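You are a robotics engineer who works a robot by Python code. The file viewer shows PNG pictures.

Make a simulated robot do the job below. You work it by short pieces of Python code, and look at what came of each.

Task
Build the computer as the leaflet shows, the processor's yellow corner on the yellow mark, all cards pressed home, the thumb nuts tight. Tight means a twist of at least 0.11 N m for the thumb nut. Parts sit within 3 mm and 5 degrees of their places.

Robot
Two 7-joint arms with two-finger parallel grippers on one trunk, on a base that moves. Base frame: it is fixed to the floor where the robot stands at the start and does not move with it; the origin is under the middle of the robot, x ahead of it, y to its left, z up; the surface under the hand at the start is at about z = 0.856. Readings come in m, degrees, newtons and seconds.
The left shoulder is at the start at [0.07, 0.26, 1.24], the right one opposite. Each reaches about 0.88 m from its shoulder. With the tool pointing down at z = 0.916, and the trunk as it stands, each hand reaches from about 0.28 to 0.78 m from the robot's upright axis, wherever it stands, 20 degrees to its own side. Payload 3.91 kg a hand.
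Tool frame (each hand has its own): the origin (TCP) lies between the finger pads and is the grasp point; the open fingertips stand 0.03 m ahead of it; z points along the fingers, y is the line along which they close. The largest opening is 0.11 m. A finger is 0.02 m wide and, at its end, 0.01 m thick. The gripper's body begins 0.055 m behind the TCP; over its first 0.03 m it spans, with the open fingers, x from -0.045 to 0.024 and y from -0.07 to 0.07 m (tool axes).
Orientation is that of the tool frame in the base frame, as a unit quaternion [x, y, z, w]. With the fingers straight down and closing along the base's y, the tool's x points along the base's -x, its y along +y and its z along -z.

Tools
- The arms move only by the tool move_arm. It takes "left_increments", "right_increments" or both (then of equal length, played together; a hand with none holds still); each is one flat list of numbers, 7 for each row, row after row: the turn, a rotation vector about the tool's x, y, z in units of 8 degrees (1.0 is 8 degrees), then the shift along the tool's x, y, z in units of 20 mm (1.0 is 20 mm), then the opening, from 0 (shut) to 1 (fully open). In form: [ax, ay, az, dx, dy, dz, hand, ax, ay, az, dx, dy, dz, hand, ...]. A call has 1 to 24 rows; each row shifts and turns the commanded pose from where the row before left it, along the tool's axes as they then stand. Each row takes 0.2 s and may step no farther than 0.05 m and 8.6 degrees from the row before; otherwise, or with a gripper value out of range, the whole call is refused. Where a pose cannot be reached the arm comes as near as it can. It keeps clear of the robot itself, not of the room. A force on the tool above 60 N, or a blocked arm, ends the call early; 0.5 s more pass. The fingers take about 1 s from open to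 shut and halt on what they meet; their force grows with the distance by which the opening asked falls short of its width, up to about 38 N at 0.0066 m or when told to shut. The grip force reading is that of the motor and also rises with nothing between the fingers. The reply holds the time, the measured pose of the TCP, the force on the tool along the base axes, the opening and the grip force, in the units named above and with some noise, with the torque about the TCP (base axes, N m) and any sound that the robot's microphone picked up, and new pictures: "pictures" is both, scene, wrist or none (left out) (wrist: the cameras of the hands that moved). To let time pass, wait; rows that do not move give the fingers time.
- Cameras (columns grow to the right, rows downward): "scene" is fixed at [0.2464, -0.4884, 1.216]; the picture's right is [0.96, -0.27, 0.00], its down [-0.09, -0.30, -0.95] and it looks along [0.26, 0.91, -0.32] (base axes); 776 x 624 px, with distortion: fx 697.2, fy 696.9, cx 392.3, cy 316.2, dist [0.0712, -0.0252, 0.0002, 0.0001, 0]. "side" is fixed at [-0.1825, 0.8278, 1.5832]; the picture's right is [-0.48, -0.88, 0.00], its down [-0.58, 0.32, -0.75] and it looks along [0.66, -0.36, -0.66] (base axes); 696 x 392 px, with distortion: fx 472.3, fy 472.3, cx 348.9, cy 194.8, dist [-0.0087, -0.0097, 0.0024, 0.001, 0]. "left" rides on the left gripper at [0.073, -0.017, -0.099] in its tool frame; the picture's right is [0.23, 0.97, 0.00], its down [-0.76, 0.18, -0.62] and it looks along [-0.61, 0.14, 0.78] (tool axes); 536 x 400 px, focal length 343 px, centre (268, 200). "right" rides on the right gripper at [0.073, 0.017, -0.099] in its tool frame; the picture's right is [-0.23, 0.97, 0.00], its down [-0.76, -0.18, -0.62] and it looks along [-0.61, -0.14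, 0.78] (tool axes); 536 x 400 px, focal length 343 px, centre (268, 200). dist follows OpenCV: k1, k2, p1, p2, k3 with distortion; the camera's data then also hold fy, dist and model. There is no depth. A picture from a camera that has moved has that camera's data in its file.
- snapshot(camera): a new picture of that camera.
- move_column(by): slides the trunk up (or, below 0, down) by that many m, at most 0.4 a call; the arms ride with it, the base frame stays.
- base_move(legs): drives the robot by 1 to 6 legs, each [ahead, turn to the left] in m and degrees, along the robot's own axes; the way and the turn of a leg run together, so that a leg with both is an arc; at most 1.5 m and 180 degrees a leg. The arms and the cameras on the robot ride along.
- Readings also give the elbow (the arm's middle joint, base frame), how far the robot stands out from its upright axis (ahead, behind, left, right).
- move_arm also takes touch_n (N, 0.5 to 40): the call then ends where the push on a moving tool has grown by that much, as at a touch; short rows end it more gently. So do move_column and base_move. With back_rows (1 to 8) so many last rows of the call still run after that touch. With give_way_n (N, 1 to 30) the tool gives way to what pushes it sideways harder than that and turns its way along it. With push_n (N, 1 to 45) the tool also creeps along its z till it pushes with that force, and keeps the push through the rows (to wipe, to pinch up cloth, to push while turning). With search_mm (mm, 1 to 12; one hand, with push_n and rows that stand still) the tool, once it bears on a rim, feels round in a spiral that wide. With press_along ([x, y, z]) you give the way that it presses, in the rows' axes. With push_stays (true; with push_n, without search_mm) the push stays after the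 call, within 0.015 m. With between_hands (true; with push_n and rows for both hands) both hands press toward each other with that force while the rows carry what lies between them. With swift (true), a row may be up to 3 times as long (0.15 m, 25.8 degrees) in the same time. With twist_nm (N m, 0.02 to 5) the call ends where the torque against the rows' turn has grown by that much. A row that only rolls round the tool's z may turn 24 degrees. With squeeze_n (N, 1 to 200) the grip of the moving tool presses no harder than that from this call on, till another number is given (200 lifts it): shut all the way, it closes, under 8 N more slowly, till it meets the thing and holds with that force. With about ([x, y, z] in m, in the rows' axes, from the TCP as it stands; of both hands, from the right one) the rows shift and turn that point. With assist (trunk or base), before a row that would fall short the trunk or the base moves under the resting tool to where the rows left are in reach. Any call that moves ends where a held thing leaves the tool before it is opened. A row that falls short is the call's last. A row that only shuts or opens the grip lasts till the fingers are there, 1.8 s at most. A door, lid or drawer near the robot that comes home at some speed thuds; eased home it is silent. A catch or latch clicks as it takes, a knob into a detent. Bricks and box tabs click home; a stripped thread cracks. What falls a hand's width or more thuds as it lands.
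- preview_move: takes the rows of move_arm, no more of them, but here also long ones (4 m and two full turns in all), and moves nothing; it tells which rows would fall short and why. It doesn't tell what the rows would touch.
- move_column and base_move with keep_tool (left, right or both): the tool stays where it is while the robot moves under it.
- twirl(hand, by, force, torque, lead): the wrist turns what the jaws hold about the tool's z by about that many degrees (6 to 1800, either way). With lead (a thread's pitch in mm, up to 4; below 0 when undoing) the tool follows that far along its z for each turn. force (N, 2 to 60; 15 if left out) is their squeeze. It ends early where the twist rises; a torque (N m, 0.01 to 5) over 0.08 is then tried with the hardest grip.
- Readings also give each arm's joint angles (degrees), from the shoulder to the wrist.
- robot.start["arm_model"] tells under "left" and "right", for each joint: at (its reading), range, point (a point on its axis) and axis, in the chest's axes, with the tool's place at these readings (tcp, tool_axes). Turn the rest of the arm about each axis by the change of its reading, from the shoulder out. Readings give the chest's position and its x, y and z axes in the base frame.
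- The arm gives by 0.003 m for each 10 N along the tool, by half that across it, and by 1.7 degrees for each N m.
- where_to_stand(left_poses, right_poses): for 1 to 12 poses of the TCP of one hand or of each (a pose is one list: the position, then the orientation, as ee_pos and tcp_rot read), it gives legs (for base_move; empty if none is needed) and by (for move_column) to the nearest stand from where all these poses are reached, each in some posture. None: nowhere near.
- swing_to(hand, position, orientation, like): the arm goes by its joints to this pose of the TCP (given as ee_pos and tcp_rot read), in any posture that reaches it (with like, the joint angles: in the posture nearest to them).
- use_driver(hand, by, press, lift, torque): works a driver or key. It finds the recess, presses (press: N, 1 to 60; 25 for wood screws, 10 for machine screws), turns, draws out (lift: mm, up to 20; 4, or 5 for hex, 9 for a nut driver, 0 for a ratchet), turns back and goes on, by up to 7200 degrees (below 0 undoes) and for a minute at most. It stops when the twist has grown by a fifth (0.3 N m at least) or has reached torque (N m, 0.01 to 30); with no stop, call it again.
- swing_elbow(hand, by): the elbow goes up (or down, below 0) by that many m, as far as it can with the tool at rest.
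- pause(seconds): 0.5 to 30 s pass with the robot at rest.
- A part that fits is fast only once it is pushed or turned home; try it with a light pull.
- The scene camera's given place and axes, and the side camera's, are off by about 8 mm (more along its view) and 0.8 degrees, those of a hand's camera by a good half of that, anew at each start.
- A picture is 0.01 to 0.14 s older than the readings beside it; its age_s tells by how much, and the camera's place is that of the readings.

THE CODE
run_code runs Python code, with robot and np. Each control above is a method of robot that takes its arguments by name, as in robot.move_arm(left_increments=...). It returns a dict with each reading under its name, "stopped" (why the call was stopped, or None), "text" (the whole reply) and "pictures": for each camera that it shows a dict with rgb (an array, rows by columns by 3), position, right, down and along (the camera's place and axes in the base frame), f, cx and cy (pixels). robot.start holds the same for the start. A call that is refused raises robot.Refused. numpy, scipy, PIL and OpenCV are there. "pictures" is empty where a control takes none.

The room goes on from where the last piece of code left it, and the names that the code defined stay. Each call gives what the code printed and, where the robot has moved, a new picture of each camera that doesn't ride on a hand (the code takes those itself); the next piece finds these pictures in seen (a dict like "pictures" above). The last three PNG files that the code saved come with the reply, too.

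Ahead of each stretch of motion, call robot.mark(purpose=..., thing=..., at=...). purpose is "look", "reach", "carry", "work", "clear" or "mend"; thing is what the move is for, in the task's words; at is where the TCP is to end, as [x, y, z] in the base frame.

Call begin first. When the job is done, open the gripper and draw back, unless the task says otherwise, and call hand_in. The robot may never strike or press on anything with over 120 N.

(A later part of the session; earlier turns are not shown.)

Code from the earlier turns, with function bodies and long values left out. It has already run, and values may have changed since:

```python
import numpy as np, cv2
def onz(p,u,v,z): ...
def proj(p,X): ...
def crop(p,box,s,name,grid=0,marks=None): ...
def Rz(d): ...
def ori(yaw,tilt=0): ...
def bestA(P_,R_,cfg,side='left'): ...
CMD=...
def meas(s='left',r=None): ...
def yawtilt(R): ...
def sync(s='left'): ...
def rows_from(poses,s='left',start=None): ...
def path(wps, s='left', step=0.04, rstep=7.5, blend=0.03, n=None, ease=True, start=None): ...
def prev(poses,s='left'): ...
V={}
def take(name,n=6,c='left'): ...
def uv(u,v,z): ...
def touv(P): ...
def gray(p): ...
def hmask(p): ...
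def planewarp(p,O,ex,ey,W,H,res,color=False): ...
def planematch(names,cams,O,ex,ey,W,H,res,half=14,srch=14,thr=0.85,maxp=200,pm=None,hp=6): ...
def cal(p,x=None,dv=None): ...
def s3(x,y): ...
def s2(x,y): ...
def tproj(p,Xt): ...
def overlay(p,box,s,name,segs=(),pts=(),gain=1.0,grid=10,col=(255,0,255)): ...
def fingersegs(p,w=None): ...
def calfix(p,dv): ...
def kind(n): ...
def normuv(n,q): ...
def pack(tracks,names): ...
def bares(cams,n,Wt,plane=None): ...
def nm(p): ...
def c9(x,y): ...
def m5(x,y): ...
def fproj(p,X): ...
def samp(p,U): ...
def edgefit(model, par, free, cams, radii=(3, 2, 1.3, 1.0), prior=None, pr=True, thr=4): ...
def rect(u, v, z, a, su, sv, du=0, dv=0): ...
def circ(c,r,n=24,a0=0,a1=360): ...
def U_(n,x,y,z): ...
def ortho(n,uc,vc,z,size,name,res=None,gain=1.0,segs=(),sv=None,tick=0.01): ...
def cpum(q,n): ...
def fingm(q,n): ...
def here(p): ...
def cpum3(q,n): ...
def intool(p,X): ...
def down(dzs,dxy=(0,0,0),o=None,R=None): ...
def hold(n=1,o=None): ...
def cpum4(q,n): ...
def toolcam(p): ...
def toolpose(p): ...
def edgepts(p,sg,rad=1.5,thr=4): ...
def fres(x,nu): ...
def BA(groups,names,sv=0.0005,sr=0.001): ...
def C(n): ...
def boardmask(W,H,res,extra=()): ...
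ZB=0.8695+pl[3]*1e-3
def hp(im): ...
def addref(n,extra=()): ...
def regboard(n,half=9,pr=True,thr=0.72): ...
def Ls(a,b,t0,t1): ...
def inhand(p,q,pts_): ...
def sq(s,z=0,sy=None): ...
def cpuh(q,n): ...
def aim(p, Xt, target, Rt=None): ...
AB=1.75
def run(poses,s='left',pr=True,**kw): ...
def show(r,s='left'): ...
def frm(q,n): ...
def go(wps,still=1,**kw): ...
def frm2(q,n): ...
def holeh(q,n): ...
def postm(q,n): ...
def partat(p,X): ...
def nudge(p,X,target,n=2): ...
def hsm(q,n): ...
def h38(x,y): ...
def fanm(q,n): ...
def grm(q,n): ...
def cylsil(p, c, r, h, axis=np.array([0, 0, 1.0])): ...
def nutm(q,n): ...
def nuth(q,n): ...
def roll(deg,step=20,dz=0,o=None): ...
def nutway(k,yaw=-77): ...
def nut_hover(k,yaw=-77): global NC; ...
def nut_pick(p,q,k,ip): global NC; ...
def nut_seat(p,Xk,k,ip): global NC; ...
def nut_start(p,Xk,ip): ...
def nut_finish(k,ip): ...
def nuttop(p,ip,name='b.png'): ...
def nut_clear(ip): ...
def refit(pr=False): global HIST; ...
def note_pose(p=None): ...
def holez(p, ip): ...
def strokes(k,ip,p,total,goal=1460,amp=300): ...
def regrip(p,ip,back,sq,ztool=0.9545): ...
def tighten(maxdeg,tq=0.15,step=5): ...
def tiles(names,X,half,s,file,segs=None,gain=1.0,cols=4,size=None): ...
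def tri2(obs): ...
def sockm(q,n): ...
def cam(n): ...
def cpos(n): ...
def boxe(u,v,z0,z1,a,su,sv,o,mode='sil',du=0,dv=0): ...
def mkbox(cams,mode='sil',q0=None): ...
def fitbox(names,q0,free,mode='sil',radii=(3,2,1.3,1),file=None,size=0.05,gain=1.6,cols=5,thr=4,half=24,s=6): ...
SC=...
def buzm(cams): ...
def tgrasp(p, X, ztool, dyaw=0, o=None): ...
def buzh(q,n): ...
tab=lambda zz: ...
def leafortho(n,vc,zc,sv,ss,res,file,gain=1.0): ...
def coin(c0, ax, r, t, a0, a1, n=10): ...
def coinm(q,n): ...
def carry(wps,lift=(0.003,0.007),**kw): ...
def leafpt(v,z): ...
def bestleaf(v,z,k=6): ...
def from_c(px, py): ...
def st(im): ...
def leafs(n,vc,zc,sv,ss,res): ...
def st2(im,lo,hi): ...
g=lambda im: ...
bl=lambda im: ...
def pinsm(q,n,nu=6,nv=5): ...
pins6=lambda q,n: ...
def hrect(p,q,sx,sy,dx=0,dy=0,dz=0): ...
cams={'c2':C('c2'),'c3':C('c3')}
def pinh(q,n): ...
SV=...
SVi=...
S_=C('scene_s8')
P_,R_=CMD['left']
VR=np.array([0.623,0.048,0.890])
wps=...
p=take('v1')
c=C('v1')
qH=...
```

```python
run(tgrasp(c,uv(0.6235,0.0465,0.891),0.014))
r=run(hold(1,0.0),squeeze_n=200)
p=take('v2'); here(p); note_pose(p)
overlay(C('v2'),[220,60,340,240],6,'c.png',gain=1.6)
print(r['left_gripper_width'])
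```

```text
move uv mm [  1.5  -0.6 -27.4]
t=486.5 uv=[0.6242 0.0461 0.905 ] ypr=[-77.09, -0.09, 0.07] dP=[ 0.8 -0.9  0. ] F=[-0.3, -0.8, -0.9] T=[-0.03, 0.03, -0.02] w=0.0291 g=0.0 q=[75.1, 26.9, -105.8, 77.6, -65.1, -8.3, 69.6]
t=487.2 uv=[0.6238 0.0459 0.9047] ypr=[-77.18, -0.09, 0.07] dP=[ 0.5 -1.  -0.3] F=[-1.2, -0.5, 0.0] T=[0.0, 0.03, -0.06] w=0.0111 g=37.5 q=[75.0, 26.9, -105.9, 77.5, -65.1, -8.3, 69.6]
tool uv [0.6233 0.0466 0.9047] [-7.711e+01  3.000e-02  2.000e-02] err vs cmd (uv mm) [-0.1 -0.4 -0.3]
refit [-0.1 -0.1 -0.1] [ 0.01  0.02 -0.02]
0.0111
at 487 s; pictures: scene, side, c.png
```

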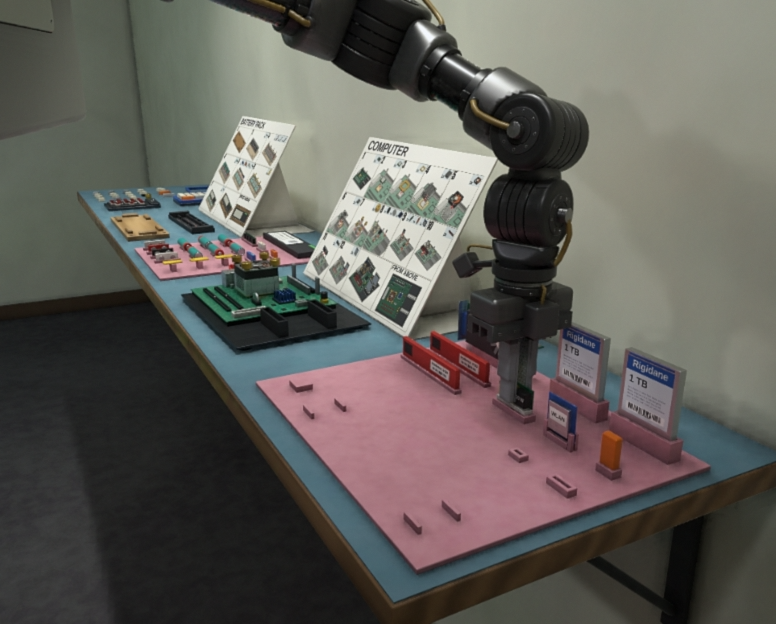

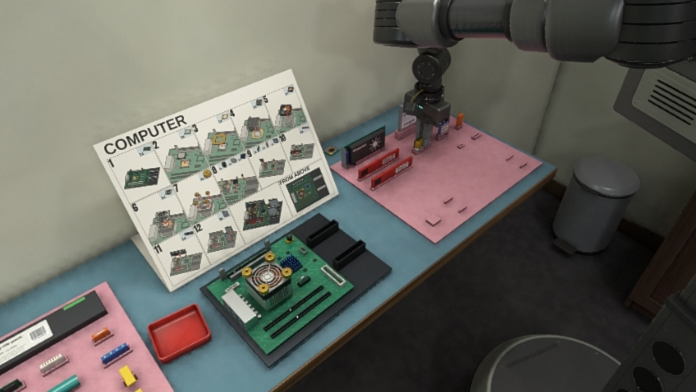

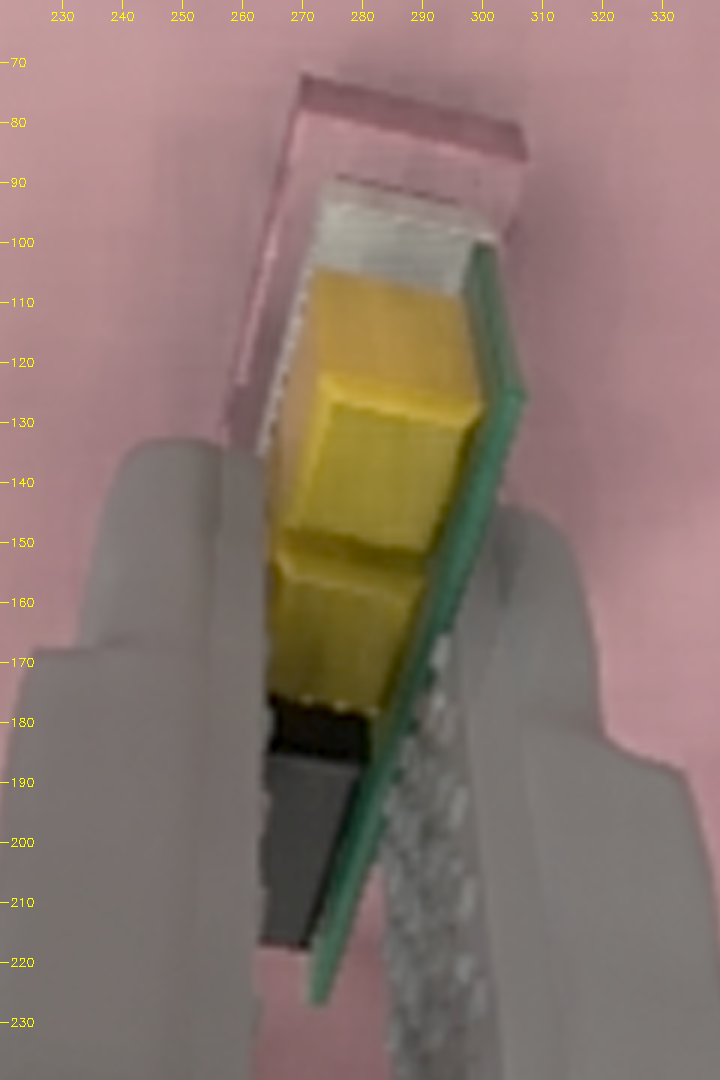

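```python
YB2=-167+AB
SVu,SVv=0.4503,0.4957
robot.mark(purpose="carry",thing="regulator module",at=uv(SVu,SVv,0.917).tolist())
P_,R_=CMD['left']
wps=[(P_+[0,0,0.07],None,None),(uv(0.51,0.30,0.985),ori(-125),None),(uv(SVu,SVv,0.978),ori(YB2),None),(uv(SVu,SVv,0.932),ori(YB2),None)]
carry(wps)
p=take('v3'); here(p); c=regboard('v3')
overlay(c,[0,0,536,400],2.4,'a.png',sockm(SV,0),grid=50)
overlay(c,[220,60,340,240],6,'b.png',sockm(SV,0)+sockm(SVi,0),gain=1.6)
```

```text
t=491.6 uv=[0.4527 0.4953 0.9309] ypr=[-165.07, 0.1, 0.13] dP=[ 2.4 -0.4 -1.1] F=[0.9, 0.9, -1.3] T=[0.04, 0.0, -0.01] w=0.0111 g=38.7 q=[74.5, 95.0, -116.0, 105.6, -49.2, -8.8, -62.2]
tool uv [0.4526 0.4948 0.9308] [-1.6506e+02  4.0000e-02  1.4000e-01] err vs cmd (uv mm) [ 2.3 -0.9 -1.2]
reg v3 n 65 inl 44 med 0.35 shift uv mm [-0.68  0.42 -0.04] rot [-0.02 -0.01 -0.02] tool [0.4519 0.4952 0.9307] [-1.6508e+02  4.0000e-02  1.6000e-01]
at 492 s; pictures: scene, side, a.png, b.png
```

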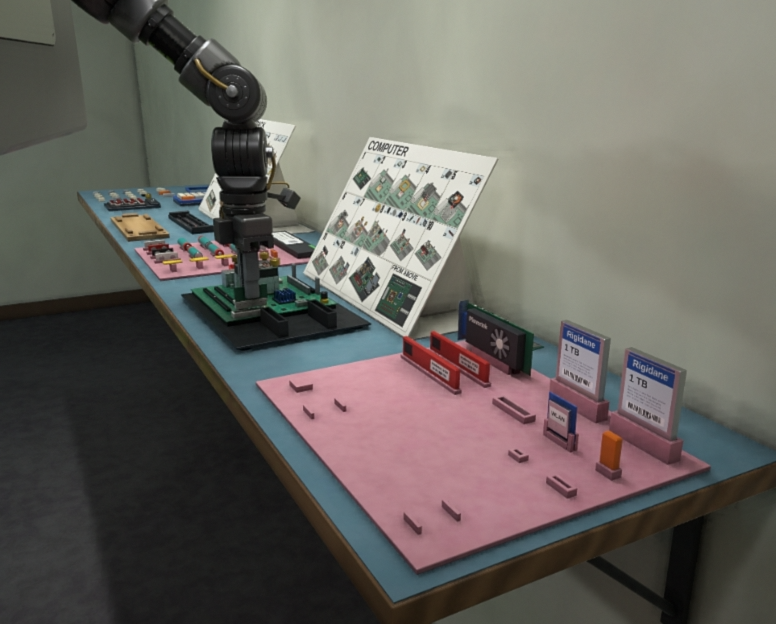

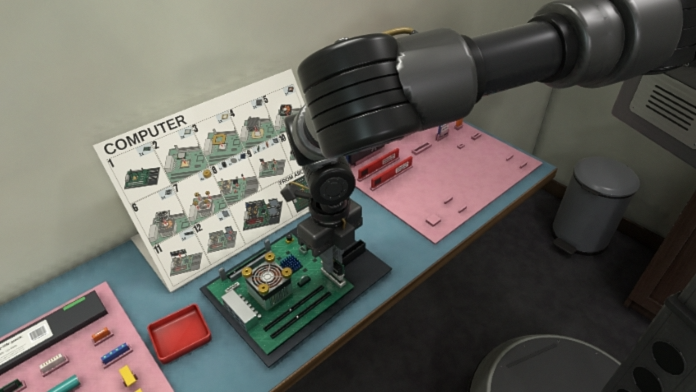

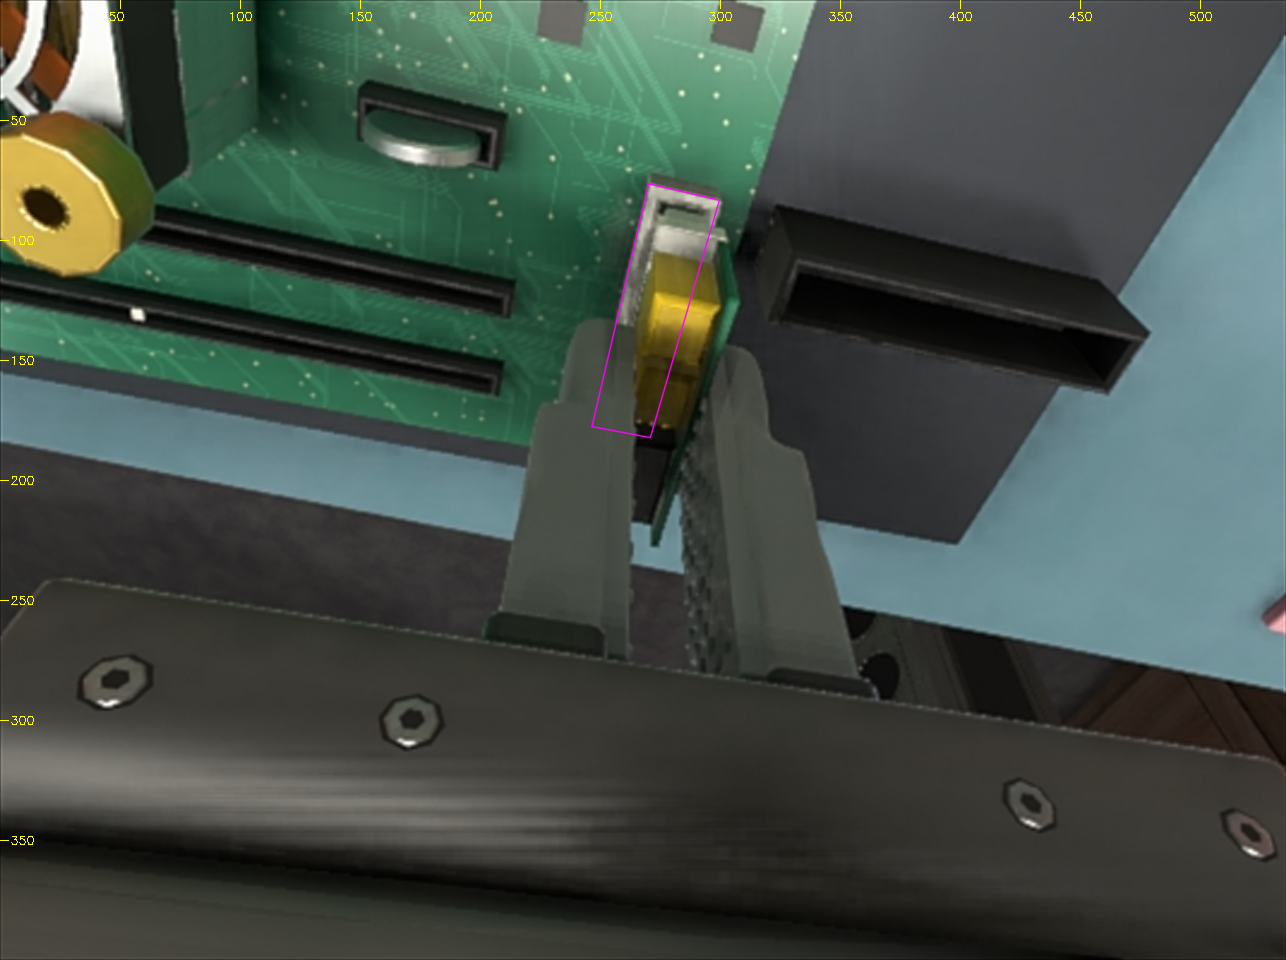

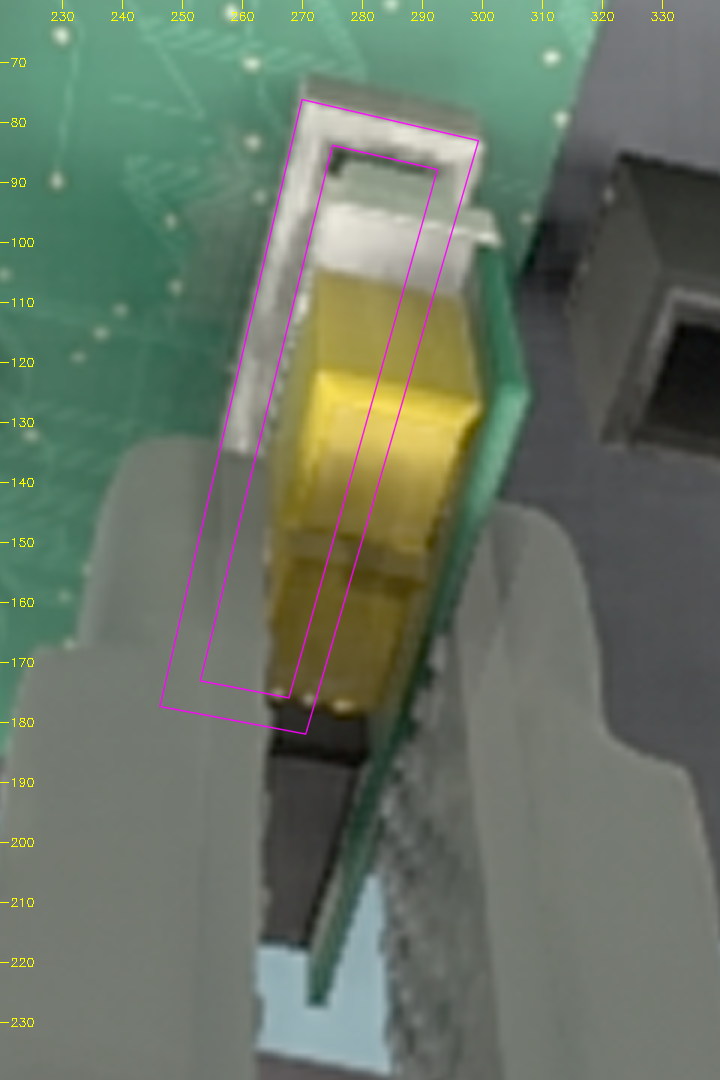

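```python
def ontool(p,x,y,zt):
    P_,R_=p['tool']; o=np.array(p['position']); d=onz(p,x,y,0.8)-o
    ot=(o-P_)@R_; dt=d@R_; return ((ot+dt*(zt-ot[2])/dt[2])*1e3).round(2)
print(ontool(c,302+3,124,0.0138),ontool(c,272.5,227,0.0138))
c2=C('v2'); print('holder slot near edge',ontool(c2,275.5,88.8,0.0413),ontool(c2,296.5,93.5,0.0413))
def plugm(q,n):
    b=hrect(cams[n],q,q['sx'],q['sy']); return [[b[1],b[2]]]
cams={'v3':c}
overlay(c,[260,65,315,115],18,'b.png',[hrect(c,dict(x=0,y=0.0002,z=0.0488,a=0),0.0495,0.0076)],gain=1.0)
```

```text
[26.08  5.32 13.8 ] [-25.99   5.66  13.8 ]
holder slot near edge [26.26 -5.27 41.3 ] [26.28  3.86 41.3 ]
at 492 s; pictures: b.png
```

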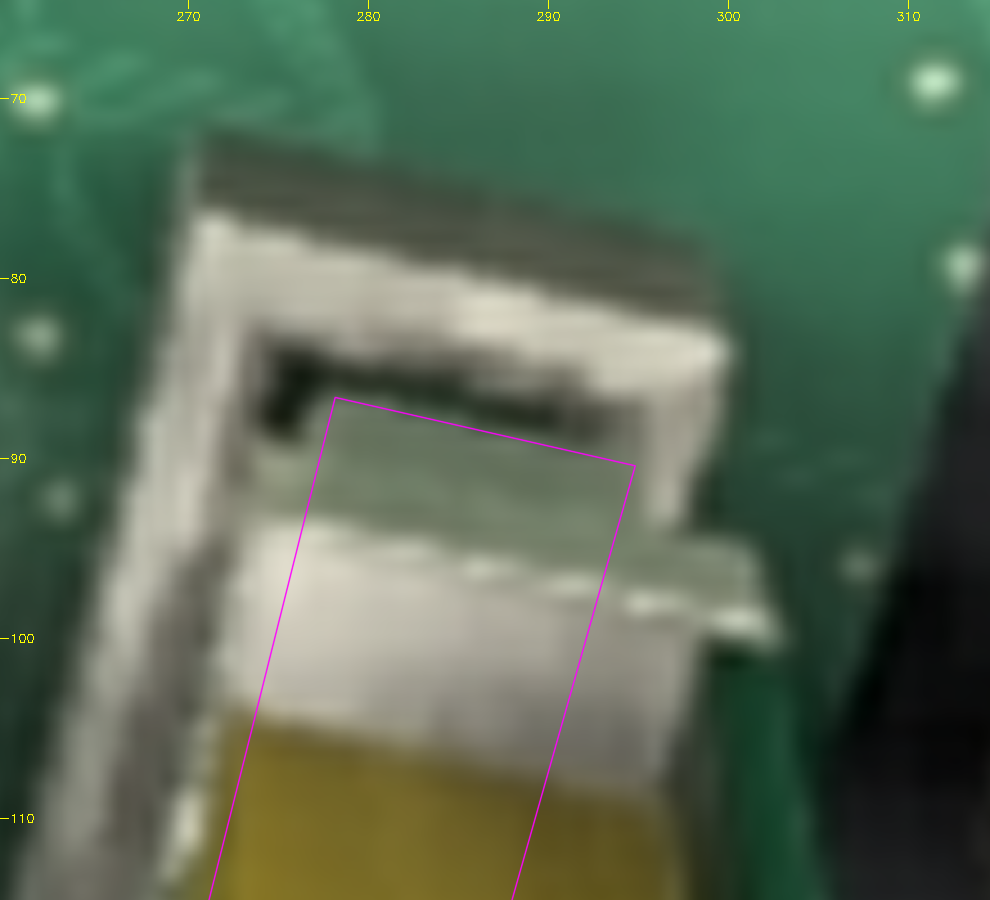

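```python
def insert(name,c,XB,tu,tv,ztop,zbot=ZB,f1=6,f2=25,enter=0.002,thing=None,dyaw=0):
    d=np.array([tu,tv])-partat(c,XB)[:2]; h=partat(c,XB)[2]-zbot; print('corr mm',(d*1e3).round(2),'to go',round(h*1e3,1))
    gap=partat(c,XB)[2]-ztop
    dz=[min(0.001,gap/4)]+[max(gap-0.001,0.001)/2]*2
    while sum(dz)<h+0.0035: dz.append(0.0015)
    r=run(down(dz,dxy=uv(d[0],d[1],0),R=Rz(dyaw)@CMD['left'][1]),touch_n=f1)
    p=take(name); c=regboard(name); b=partat(c,XB); print('bottom at',b.round(4),'target',round(tu,4),round(tv,4))
    return r,c,b
def press(name,XB,f,depth,step=0.0015):
    n=int(np.ceil((depth+f*0.00033+0.002)/step))
    r=run(down([step]*n),touch_n=f)
    p=take(name); c=regboard(name); b=partat(c,XB); print('bottom at',b.round(4))
    return r,c,b
note_pose(V['v3'])
XB=np.array([0,0.0002,0.0488])
r,c,b=insert('v4',c,XB,SVu,SVv,0.8768)
if 'snap' not in r['text'] and b[2]<0.8768-0.002:
    robot.mark(purpose="work",thing="regulator module",at=uv(SVu,SVv,0.917).tolist())
    r,c,b=press('v5',XB,22,b[2]-ZB)
overlay(c,[220,60,340,240],6,'b.png',sockm(SV,0),gain=1.6)
take('scene_v5',6,'scene'); crop(V['scene_v5'],[210,260,300,340],10,'c.png',10)
```

```text
refit [ 0.6 -0.2 -0.5] [-0.04 -0.03 -0.02]
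corr mm [-1.63  0.8 ] to go 13.5
t=493.5 uv=[0.4499 0.4951 0.9242] ypr=[-165.18, 0.08, 0.24] dP=[ 0.6 -1.2  0. ] F=[2.1, -2.0, -0.2] T=[-0.08, -0.09, -0.05] w=0.0111 g=37.4 q=[73.4, 94.7, -116.8, 105.2, -47.2, -8.8, -62.5]
   > stopped in row 7 (left hand): the force on the tool changed by as much as was asked; the commanded pose now lies on the row's line, as far along as the tool got
reg v4 n 59 inl 42 med 0.31 shift uv mm [ 0.38  0.28 -0.07] rot [-0.01  0.   -0.02] tool [0.4497 0.4958 0.9241] [-1.6506e+02  1.3000e-01  2.6000e-01]
bottom at [0.4498 0.4954 0.8753] target 0.4503 0.4957
at 494 s; pictures: scene, side, b.png, c.png
```

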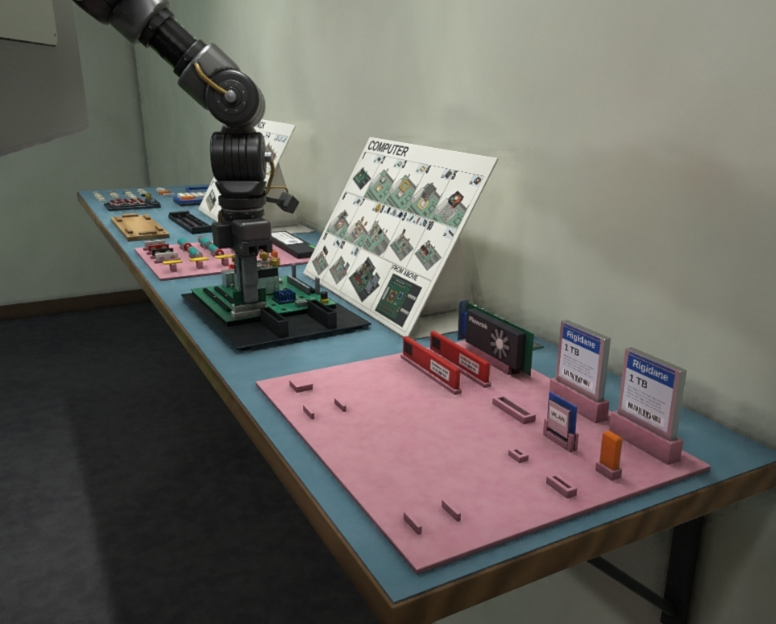

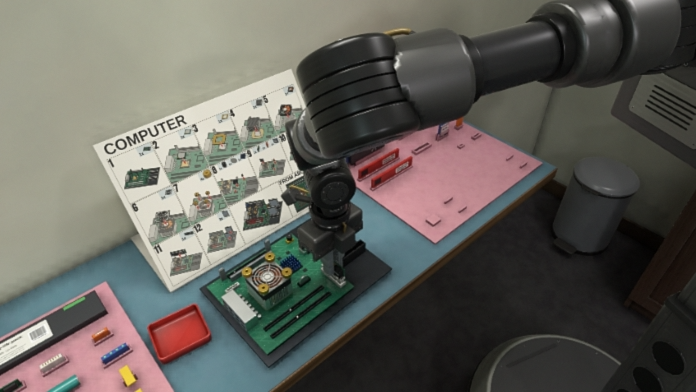

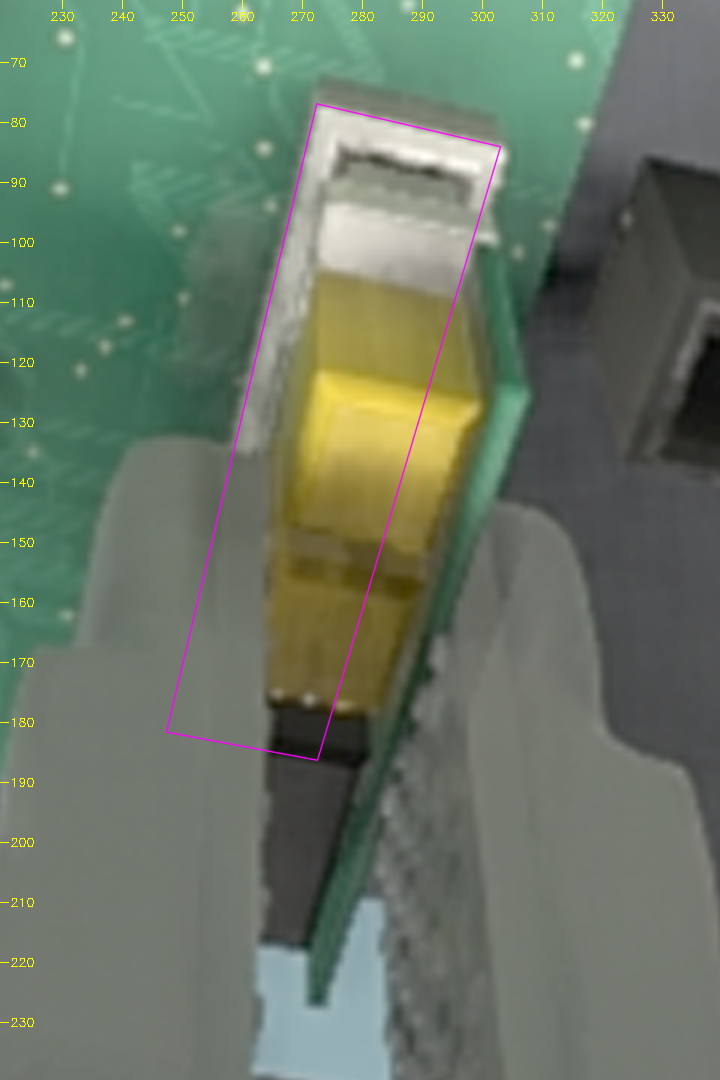

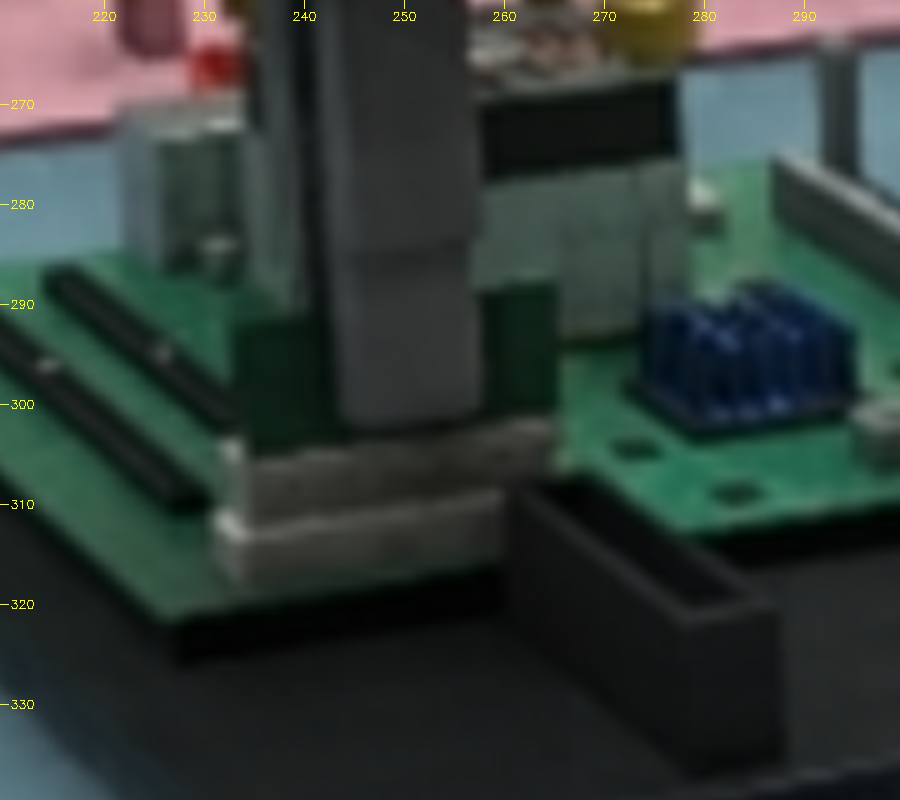

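```python
robot.mark(purpose="work",thing="regulator module",at=uv(SVu,SVv,0.917).tolist())
r=run(down([0.0003,0.001]+[0.0015]*8,dxy=uv(0.0008,-0.0007,0)),touch_n=14)
p=take('v5'); c=regboard('v5'); print('bottom at',partat(c,XB).round(4))
overlay(c,[260,65,315,115],18,'b.png',gain=1.0)
```

```text
t=495.7 uv=[0.45   0.4954 0.9221] ypr=[-165.18, -0.03, 0.23] dP=[-0.1 -0.3  0. ] F=[0.5, 0.0, -0.3] T=[-0.06, -0.05, -0.02] w=0.011 g=38.0 q=[72.9, 94.2, -116.8, 104.8, -46.7, -8.8, -62.4]
   > stopped in row 8 (left hand): the force on the tool changed by as much as was asked; the commanded pose now lies on the row's line, as far along as the tool got
reg v5 n 58 inl 38 med 0.37 shift uv mm [-0.35 -0.33 -0.57] rot [-0.    0.01  0.07] tool [0.4497 0.4957 0.9216] [-1.6508e+02  6.0000e-02  1.9000e-01]
bottom at [0.4498 0.4954 0.8728]
at 496 s; pictures: scene, side, b.png
```

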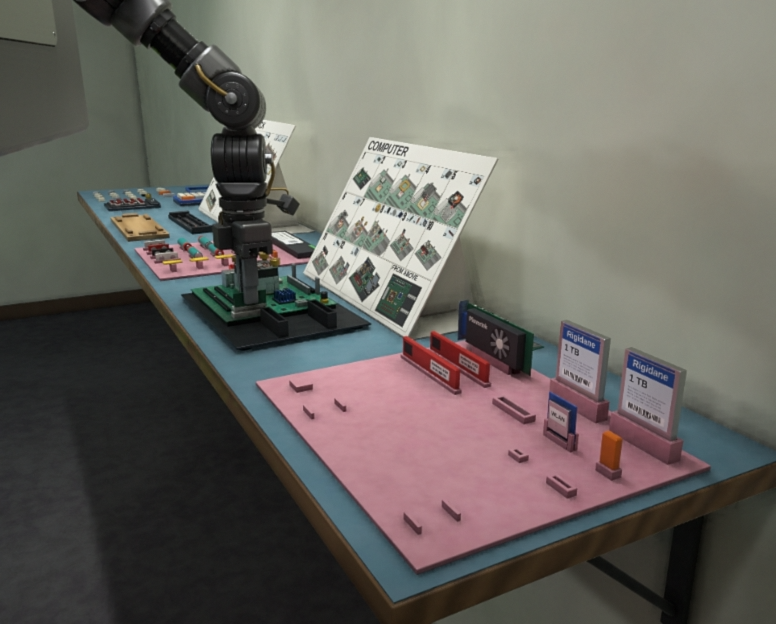

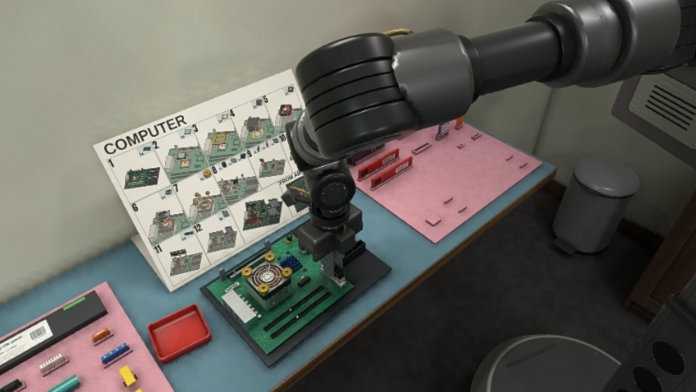

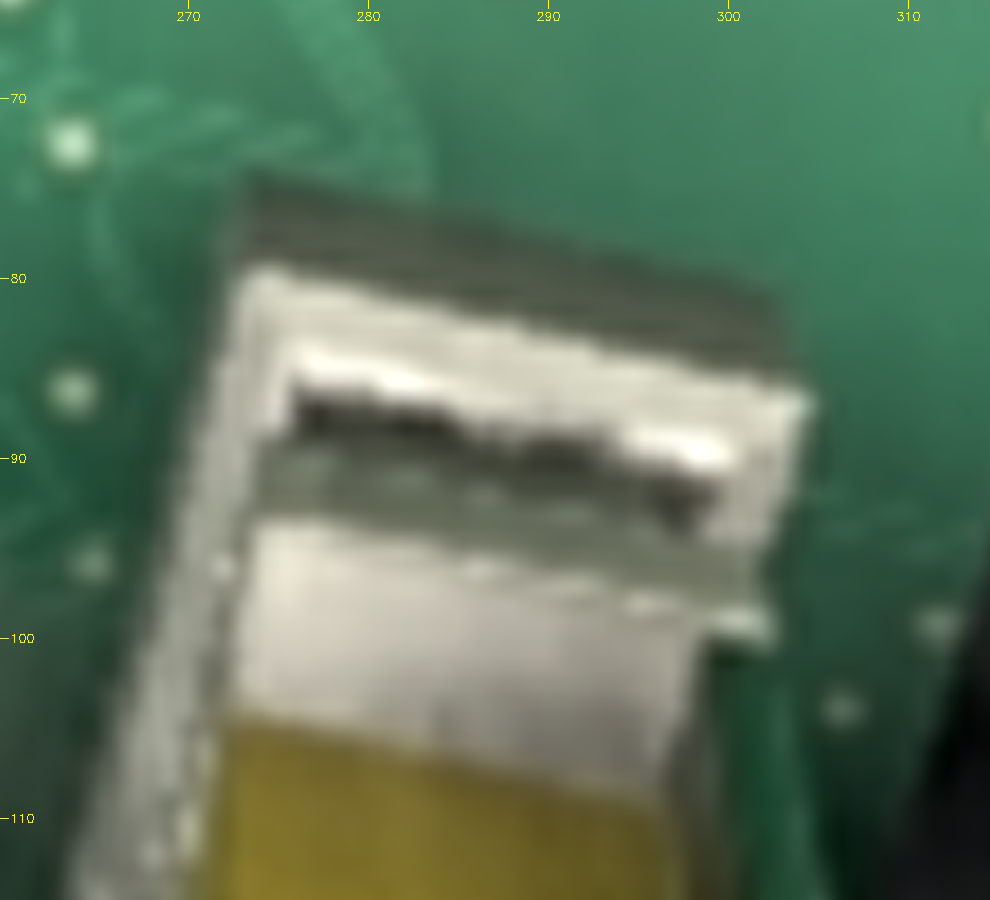

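```python
r,c,b=press('v6',XB,28,0.0045,step=0.002)
overlay(c,[220,60,340,240],6,'b.png',sockm(SV,0),gain=1.6)
take('scene_v6',6,'scene'); crop(V['scene_v6'],[210,260,300,340],10,'c.png',10)
```

```text
t=497.9 uv=[0.4499 0.4951 0.9186] ypr=[-165.05, 0.05, 0.47] dP=[-0.2 -0.5  0. ] F=[0.8, 0.6, 2.1] T=[-0.04, -0.02, -0.03] w=0.011 g=38.4 q=[71.9, 93.8, -116.7, 104.3, -45.7, -8.5, -62.5]
   > heard: snap
   > stopped in row 8 (left hand): the force on the tool changed by as much as was asked; the commanded pose now lies on the row's line, as far along as the tool got
reg v6 n 58 inl 37 med 0.41 shift uv mm [-0.19  0.69 -0.38] rot [-0.01  0.   -0.06] tool [0.4499 0.4959 0.9183] [-1.6507e+02  9.0000e-02  4.1000e-01]
bottom at [0.45   0.4954 0.8695]
at 498 s; pictures: scene, side, b.png, c.png
```

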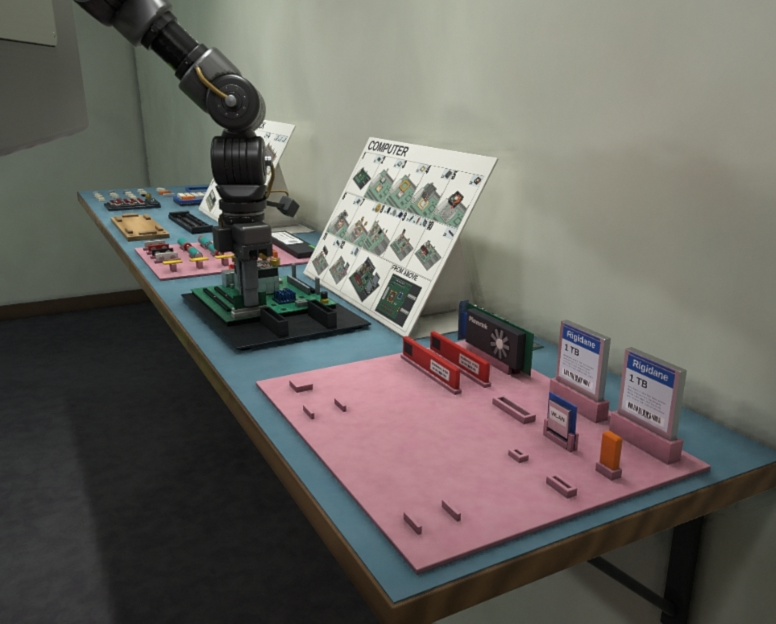

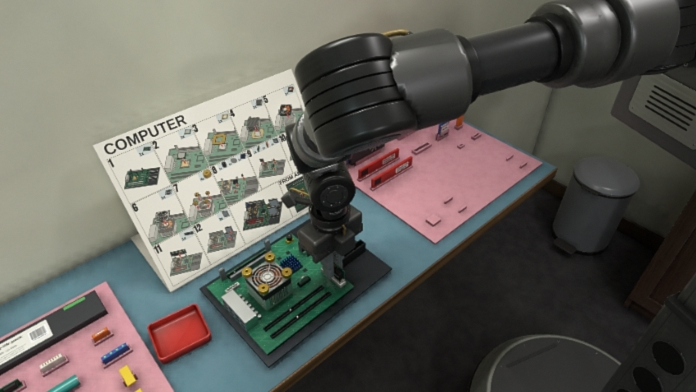

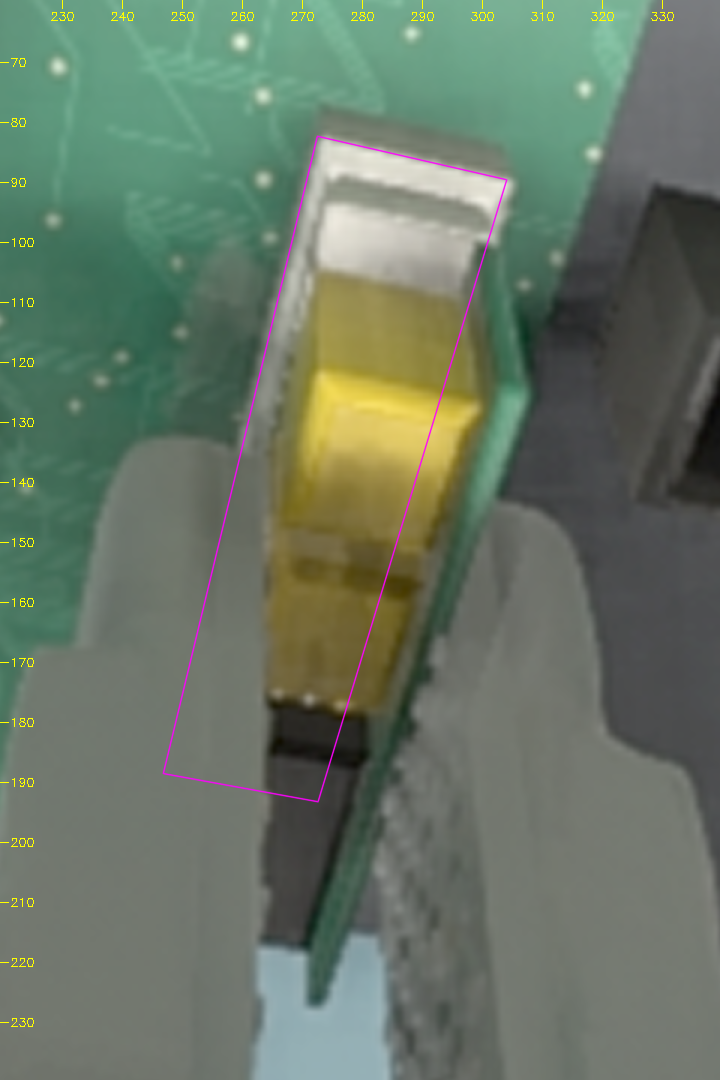

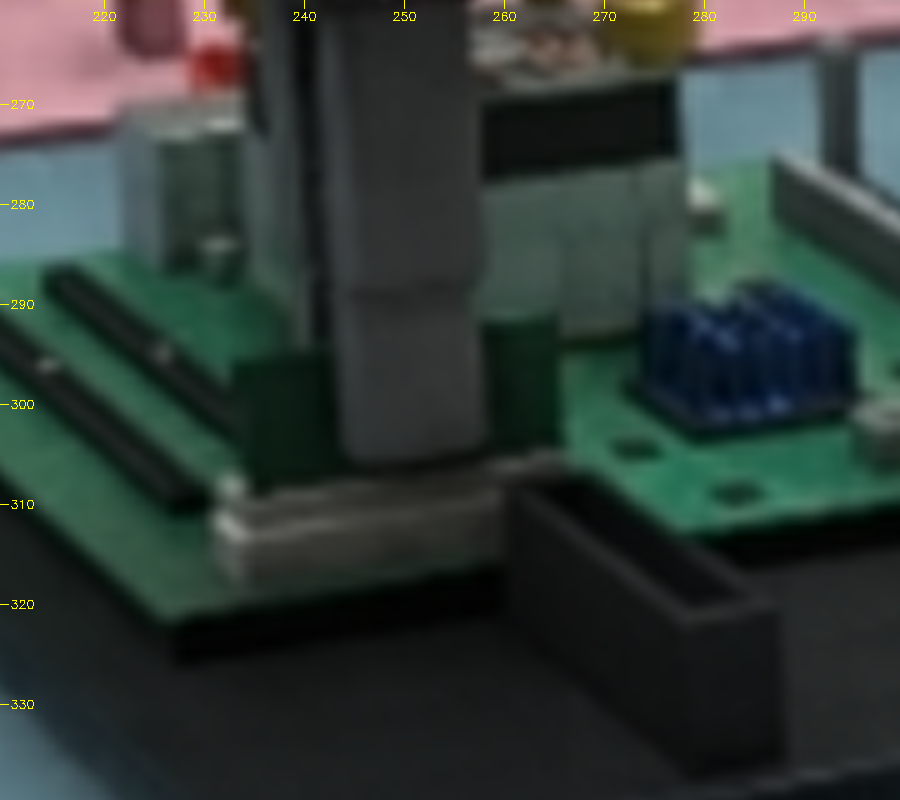

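```python
vg=['L0','b1','z3','z4','t3','c3','k3','kB3','kC3','kD3','kC8','b2']
print(tri2([('b1',283,206.5),('z3',181,132),('t3',353,232),('c3',280,223)]))
SG=fitbox(vg,dict(u=0.5385,v=0.499,z0=ZB,z=0.877,a=AB,su=0.017,sv=0.010),['u','v','z','su','sv'],mode='sil',file='a.png',size=0.035,gain=1.2,cols=4,half=24,s=7)
tiles(['t1','t2','n1','R0','scene_s8','scene_t1'],uv(0.622,-0.102,0.877),30,7,'b.png',cols=3,gain=1.3,size=0.065)
```

```text
[0.5381 0.4993 0.8772] [('b1', [-0.3, 0.5]), ('z3', [0.2, -0.2]), ('t3', [0.2, 0.1]), ('c3', [0.1, -0.8])]
[0.53806953 0.49927874 0.87715411]
{'u': 0.538, 'v': 0.4992, 'z': 0.8769, 'su': 0.0177, 'sv': 0.0102} n 466 med 0.15
at 498 s; pictures: a.png, b.png
```

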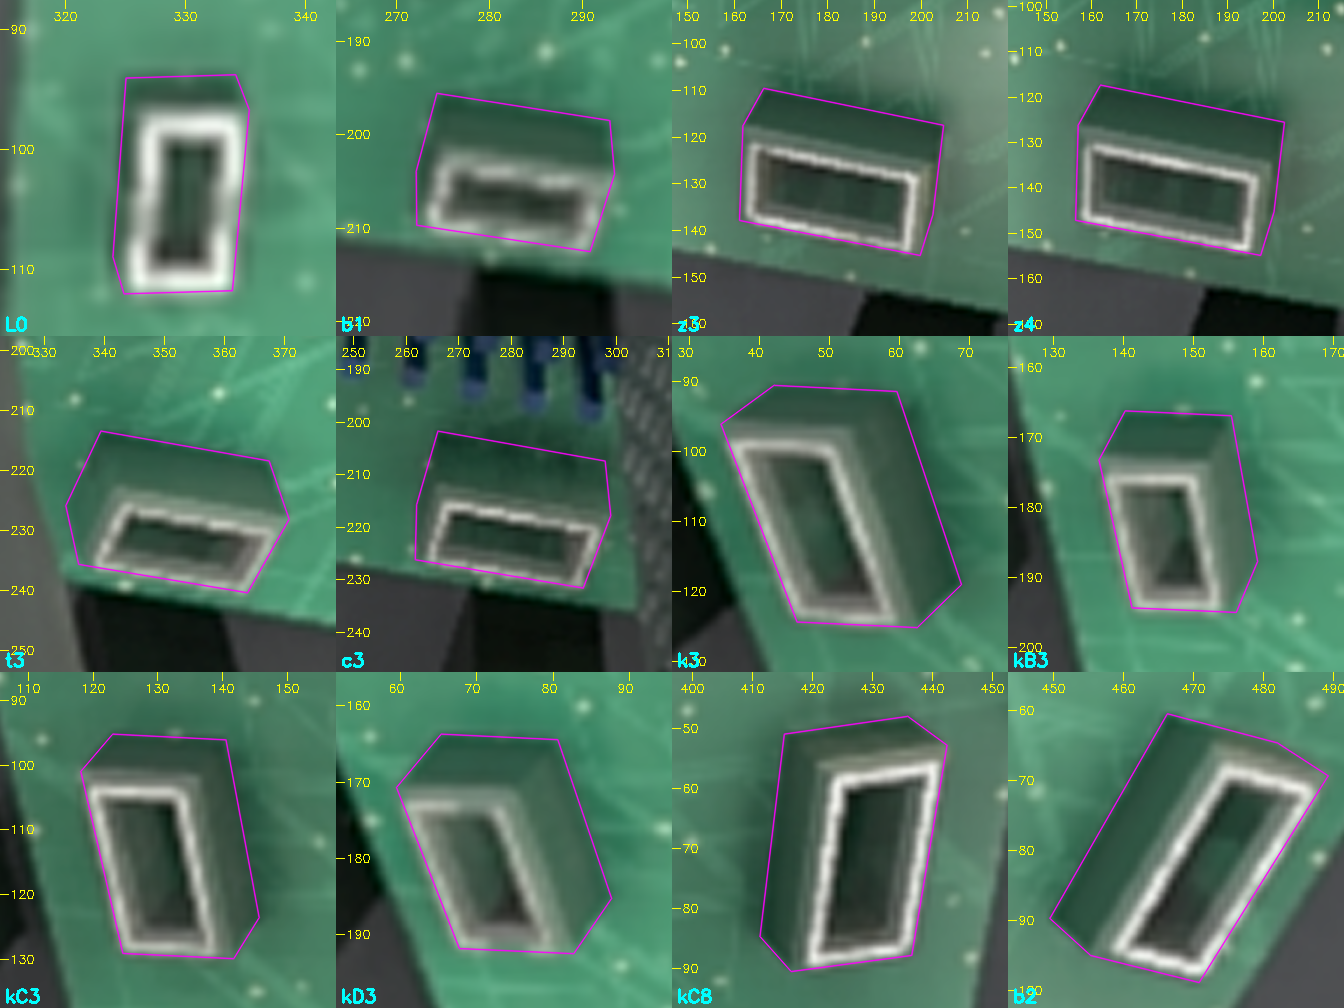

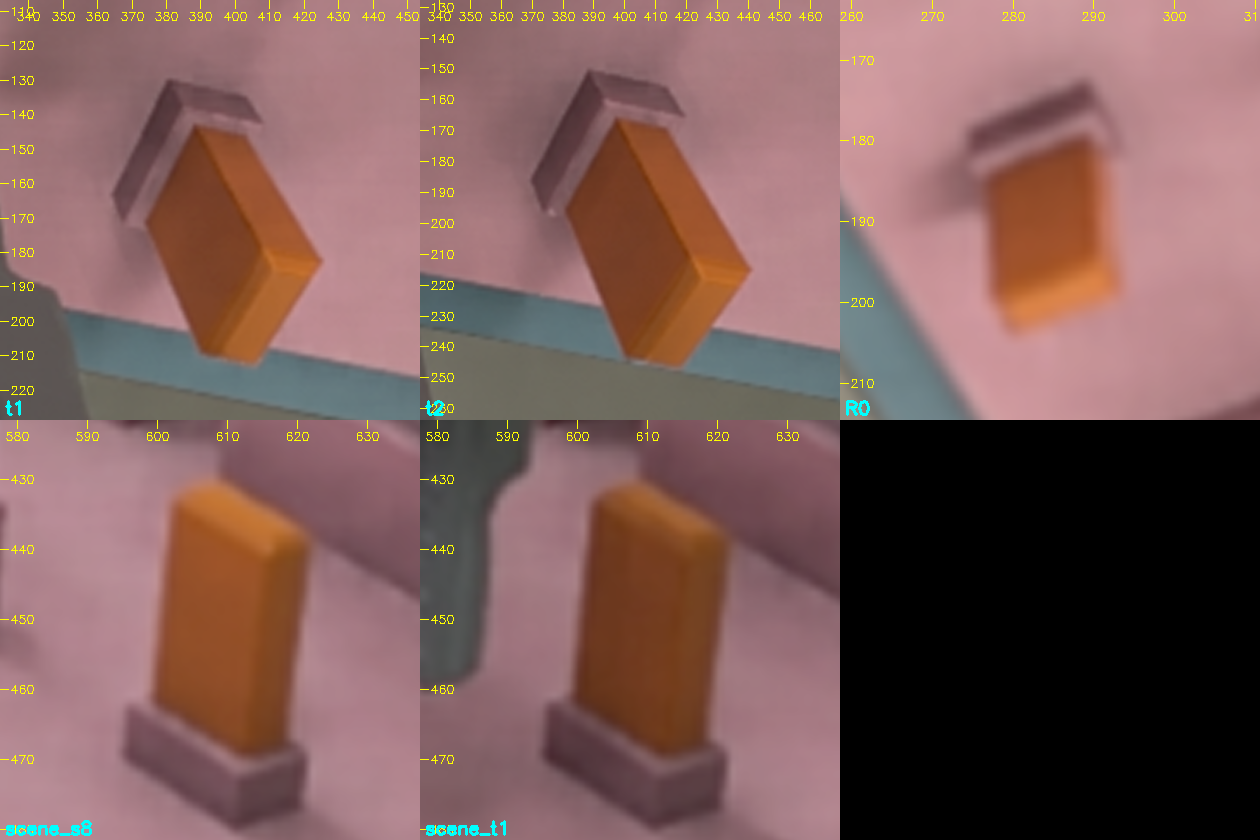

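```python
OR=fitbox(['t1','t2','scene_s8'],dict(u=0.6225,v=-0.1035,z0=0.8645,z=0.897,a=0,su=0.008,sv=0.018),['u','v','z','z0','su','sv'],file='a.png',size=0.065,gain=1.3,cols=3,half=30,s=7)
OH=fitbox(['t1','t2'],dict(u=0.6225,v=-0.1035,z0=0.856,z=0.8645,a=0,su=0.013,sv=0.022),['u','v','z','su','sv'],mode='all')
robot.mark(purpose="clear",thing="regulator module",at=uv(SVu,SVv,0.97).tolist())
run(hold(1,0.2))
HIST=[]; note_pose()
P_,R_=CMD['left']
robot.mark(purpose="reach",thing="orange stick",at=uv(OR['u'],OR['v'],0.91).tolist())
wps=[(P_+[0,0,0.055],None,0.2),(uv(0.51,0.28,0.985),ori(-118),0.23),(uv(OR['u']-0.001,OR['v'],0.985),ori(-77),0.23),(uv(OR['u']-0.001,OR['v'],0.938),ori(-77),0.23)]
prev(path(wps,step=0.045,blend=0.06))
go(wps)
p=take('o1'); here(p); note_pose(p)
c=C('o1')
q=fitbox(['o1'],OR,['u','v','su','sv'],file='c.png',size=0.06,gain=1.3,cols=1,half=40,s=11,radii=(4,3,2,1.3))
overlay(c,[0,0,536,400],2.4,'b.png',grid=50)
```

```text
{'u': 0.6228, 'v': -0.1028, 'z': 0.8972, 'z0': 0.8654, 'su': 0.0082, 'sv': 0.0177} n 186 med 0.12
{'u': 0.6228, 'v': -0.1027, 'z': 0.8646, 'su': 0.0132, 'sv': 0.0215} n 136 med 0.13
t=498.9 uv=[0.4495 0.4956 0.9155] ypr=[-165.18, -0.01, 0.11] dP=[-0.6 -0.  -3.1] F=[0.0, -0.2, -0.2] T=[0.02, -0.02, -0.03] w=0.0221 g=0.0 q=[71.6, 93.5, -116.9, 104.2, -45.4, -8.8, -62.4]
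refit [-0.6 -0.  -3.1] [-0.07  0.02  0.09]
every row is in reach
t=503.5 uv=[ 0.6236 -0.1066  0.9378] ypr=[-77.09, 0.16, 0.02] dP=[ 1.8 -3.8 -0.2] F=[0.7, 0.2, -0.4] T=[0.0, -0.02, -0.02] w=0.0251 g=0.0 q=[80.7, 3.7, -111.8, 57.9, -66.3, 3.6, 75.8]
tool uv [ 0.6235 -0.1061  0.9383] [-7.7e+01  2.1e-01 -2.0e-02] err vs cmd (uv mm) [ 1.7 -3.3  0.3]
refit [ 1.1 -1.6  0. ] [ 0.03 -0.    0.04]
{'u': 0.6229, 'v': -0.1032, 'su': 0.0083, 'sv': 0.0174} n 65 med 0.17
at 503 s; pictures: scene, side, a.png, c.png, b.png
```

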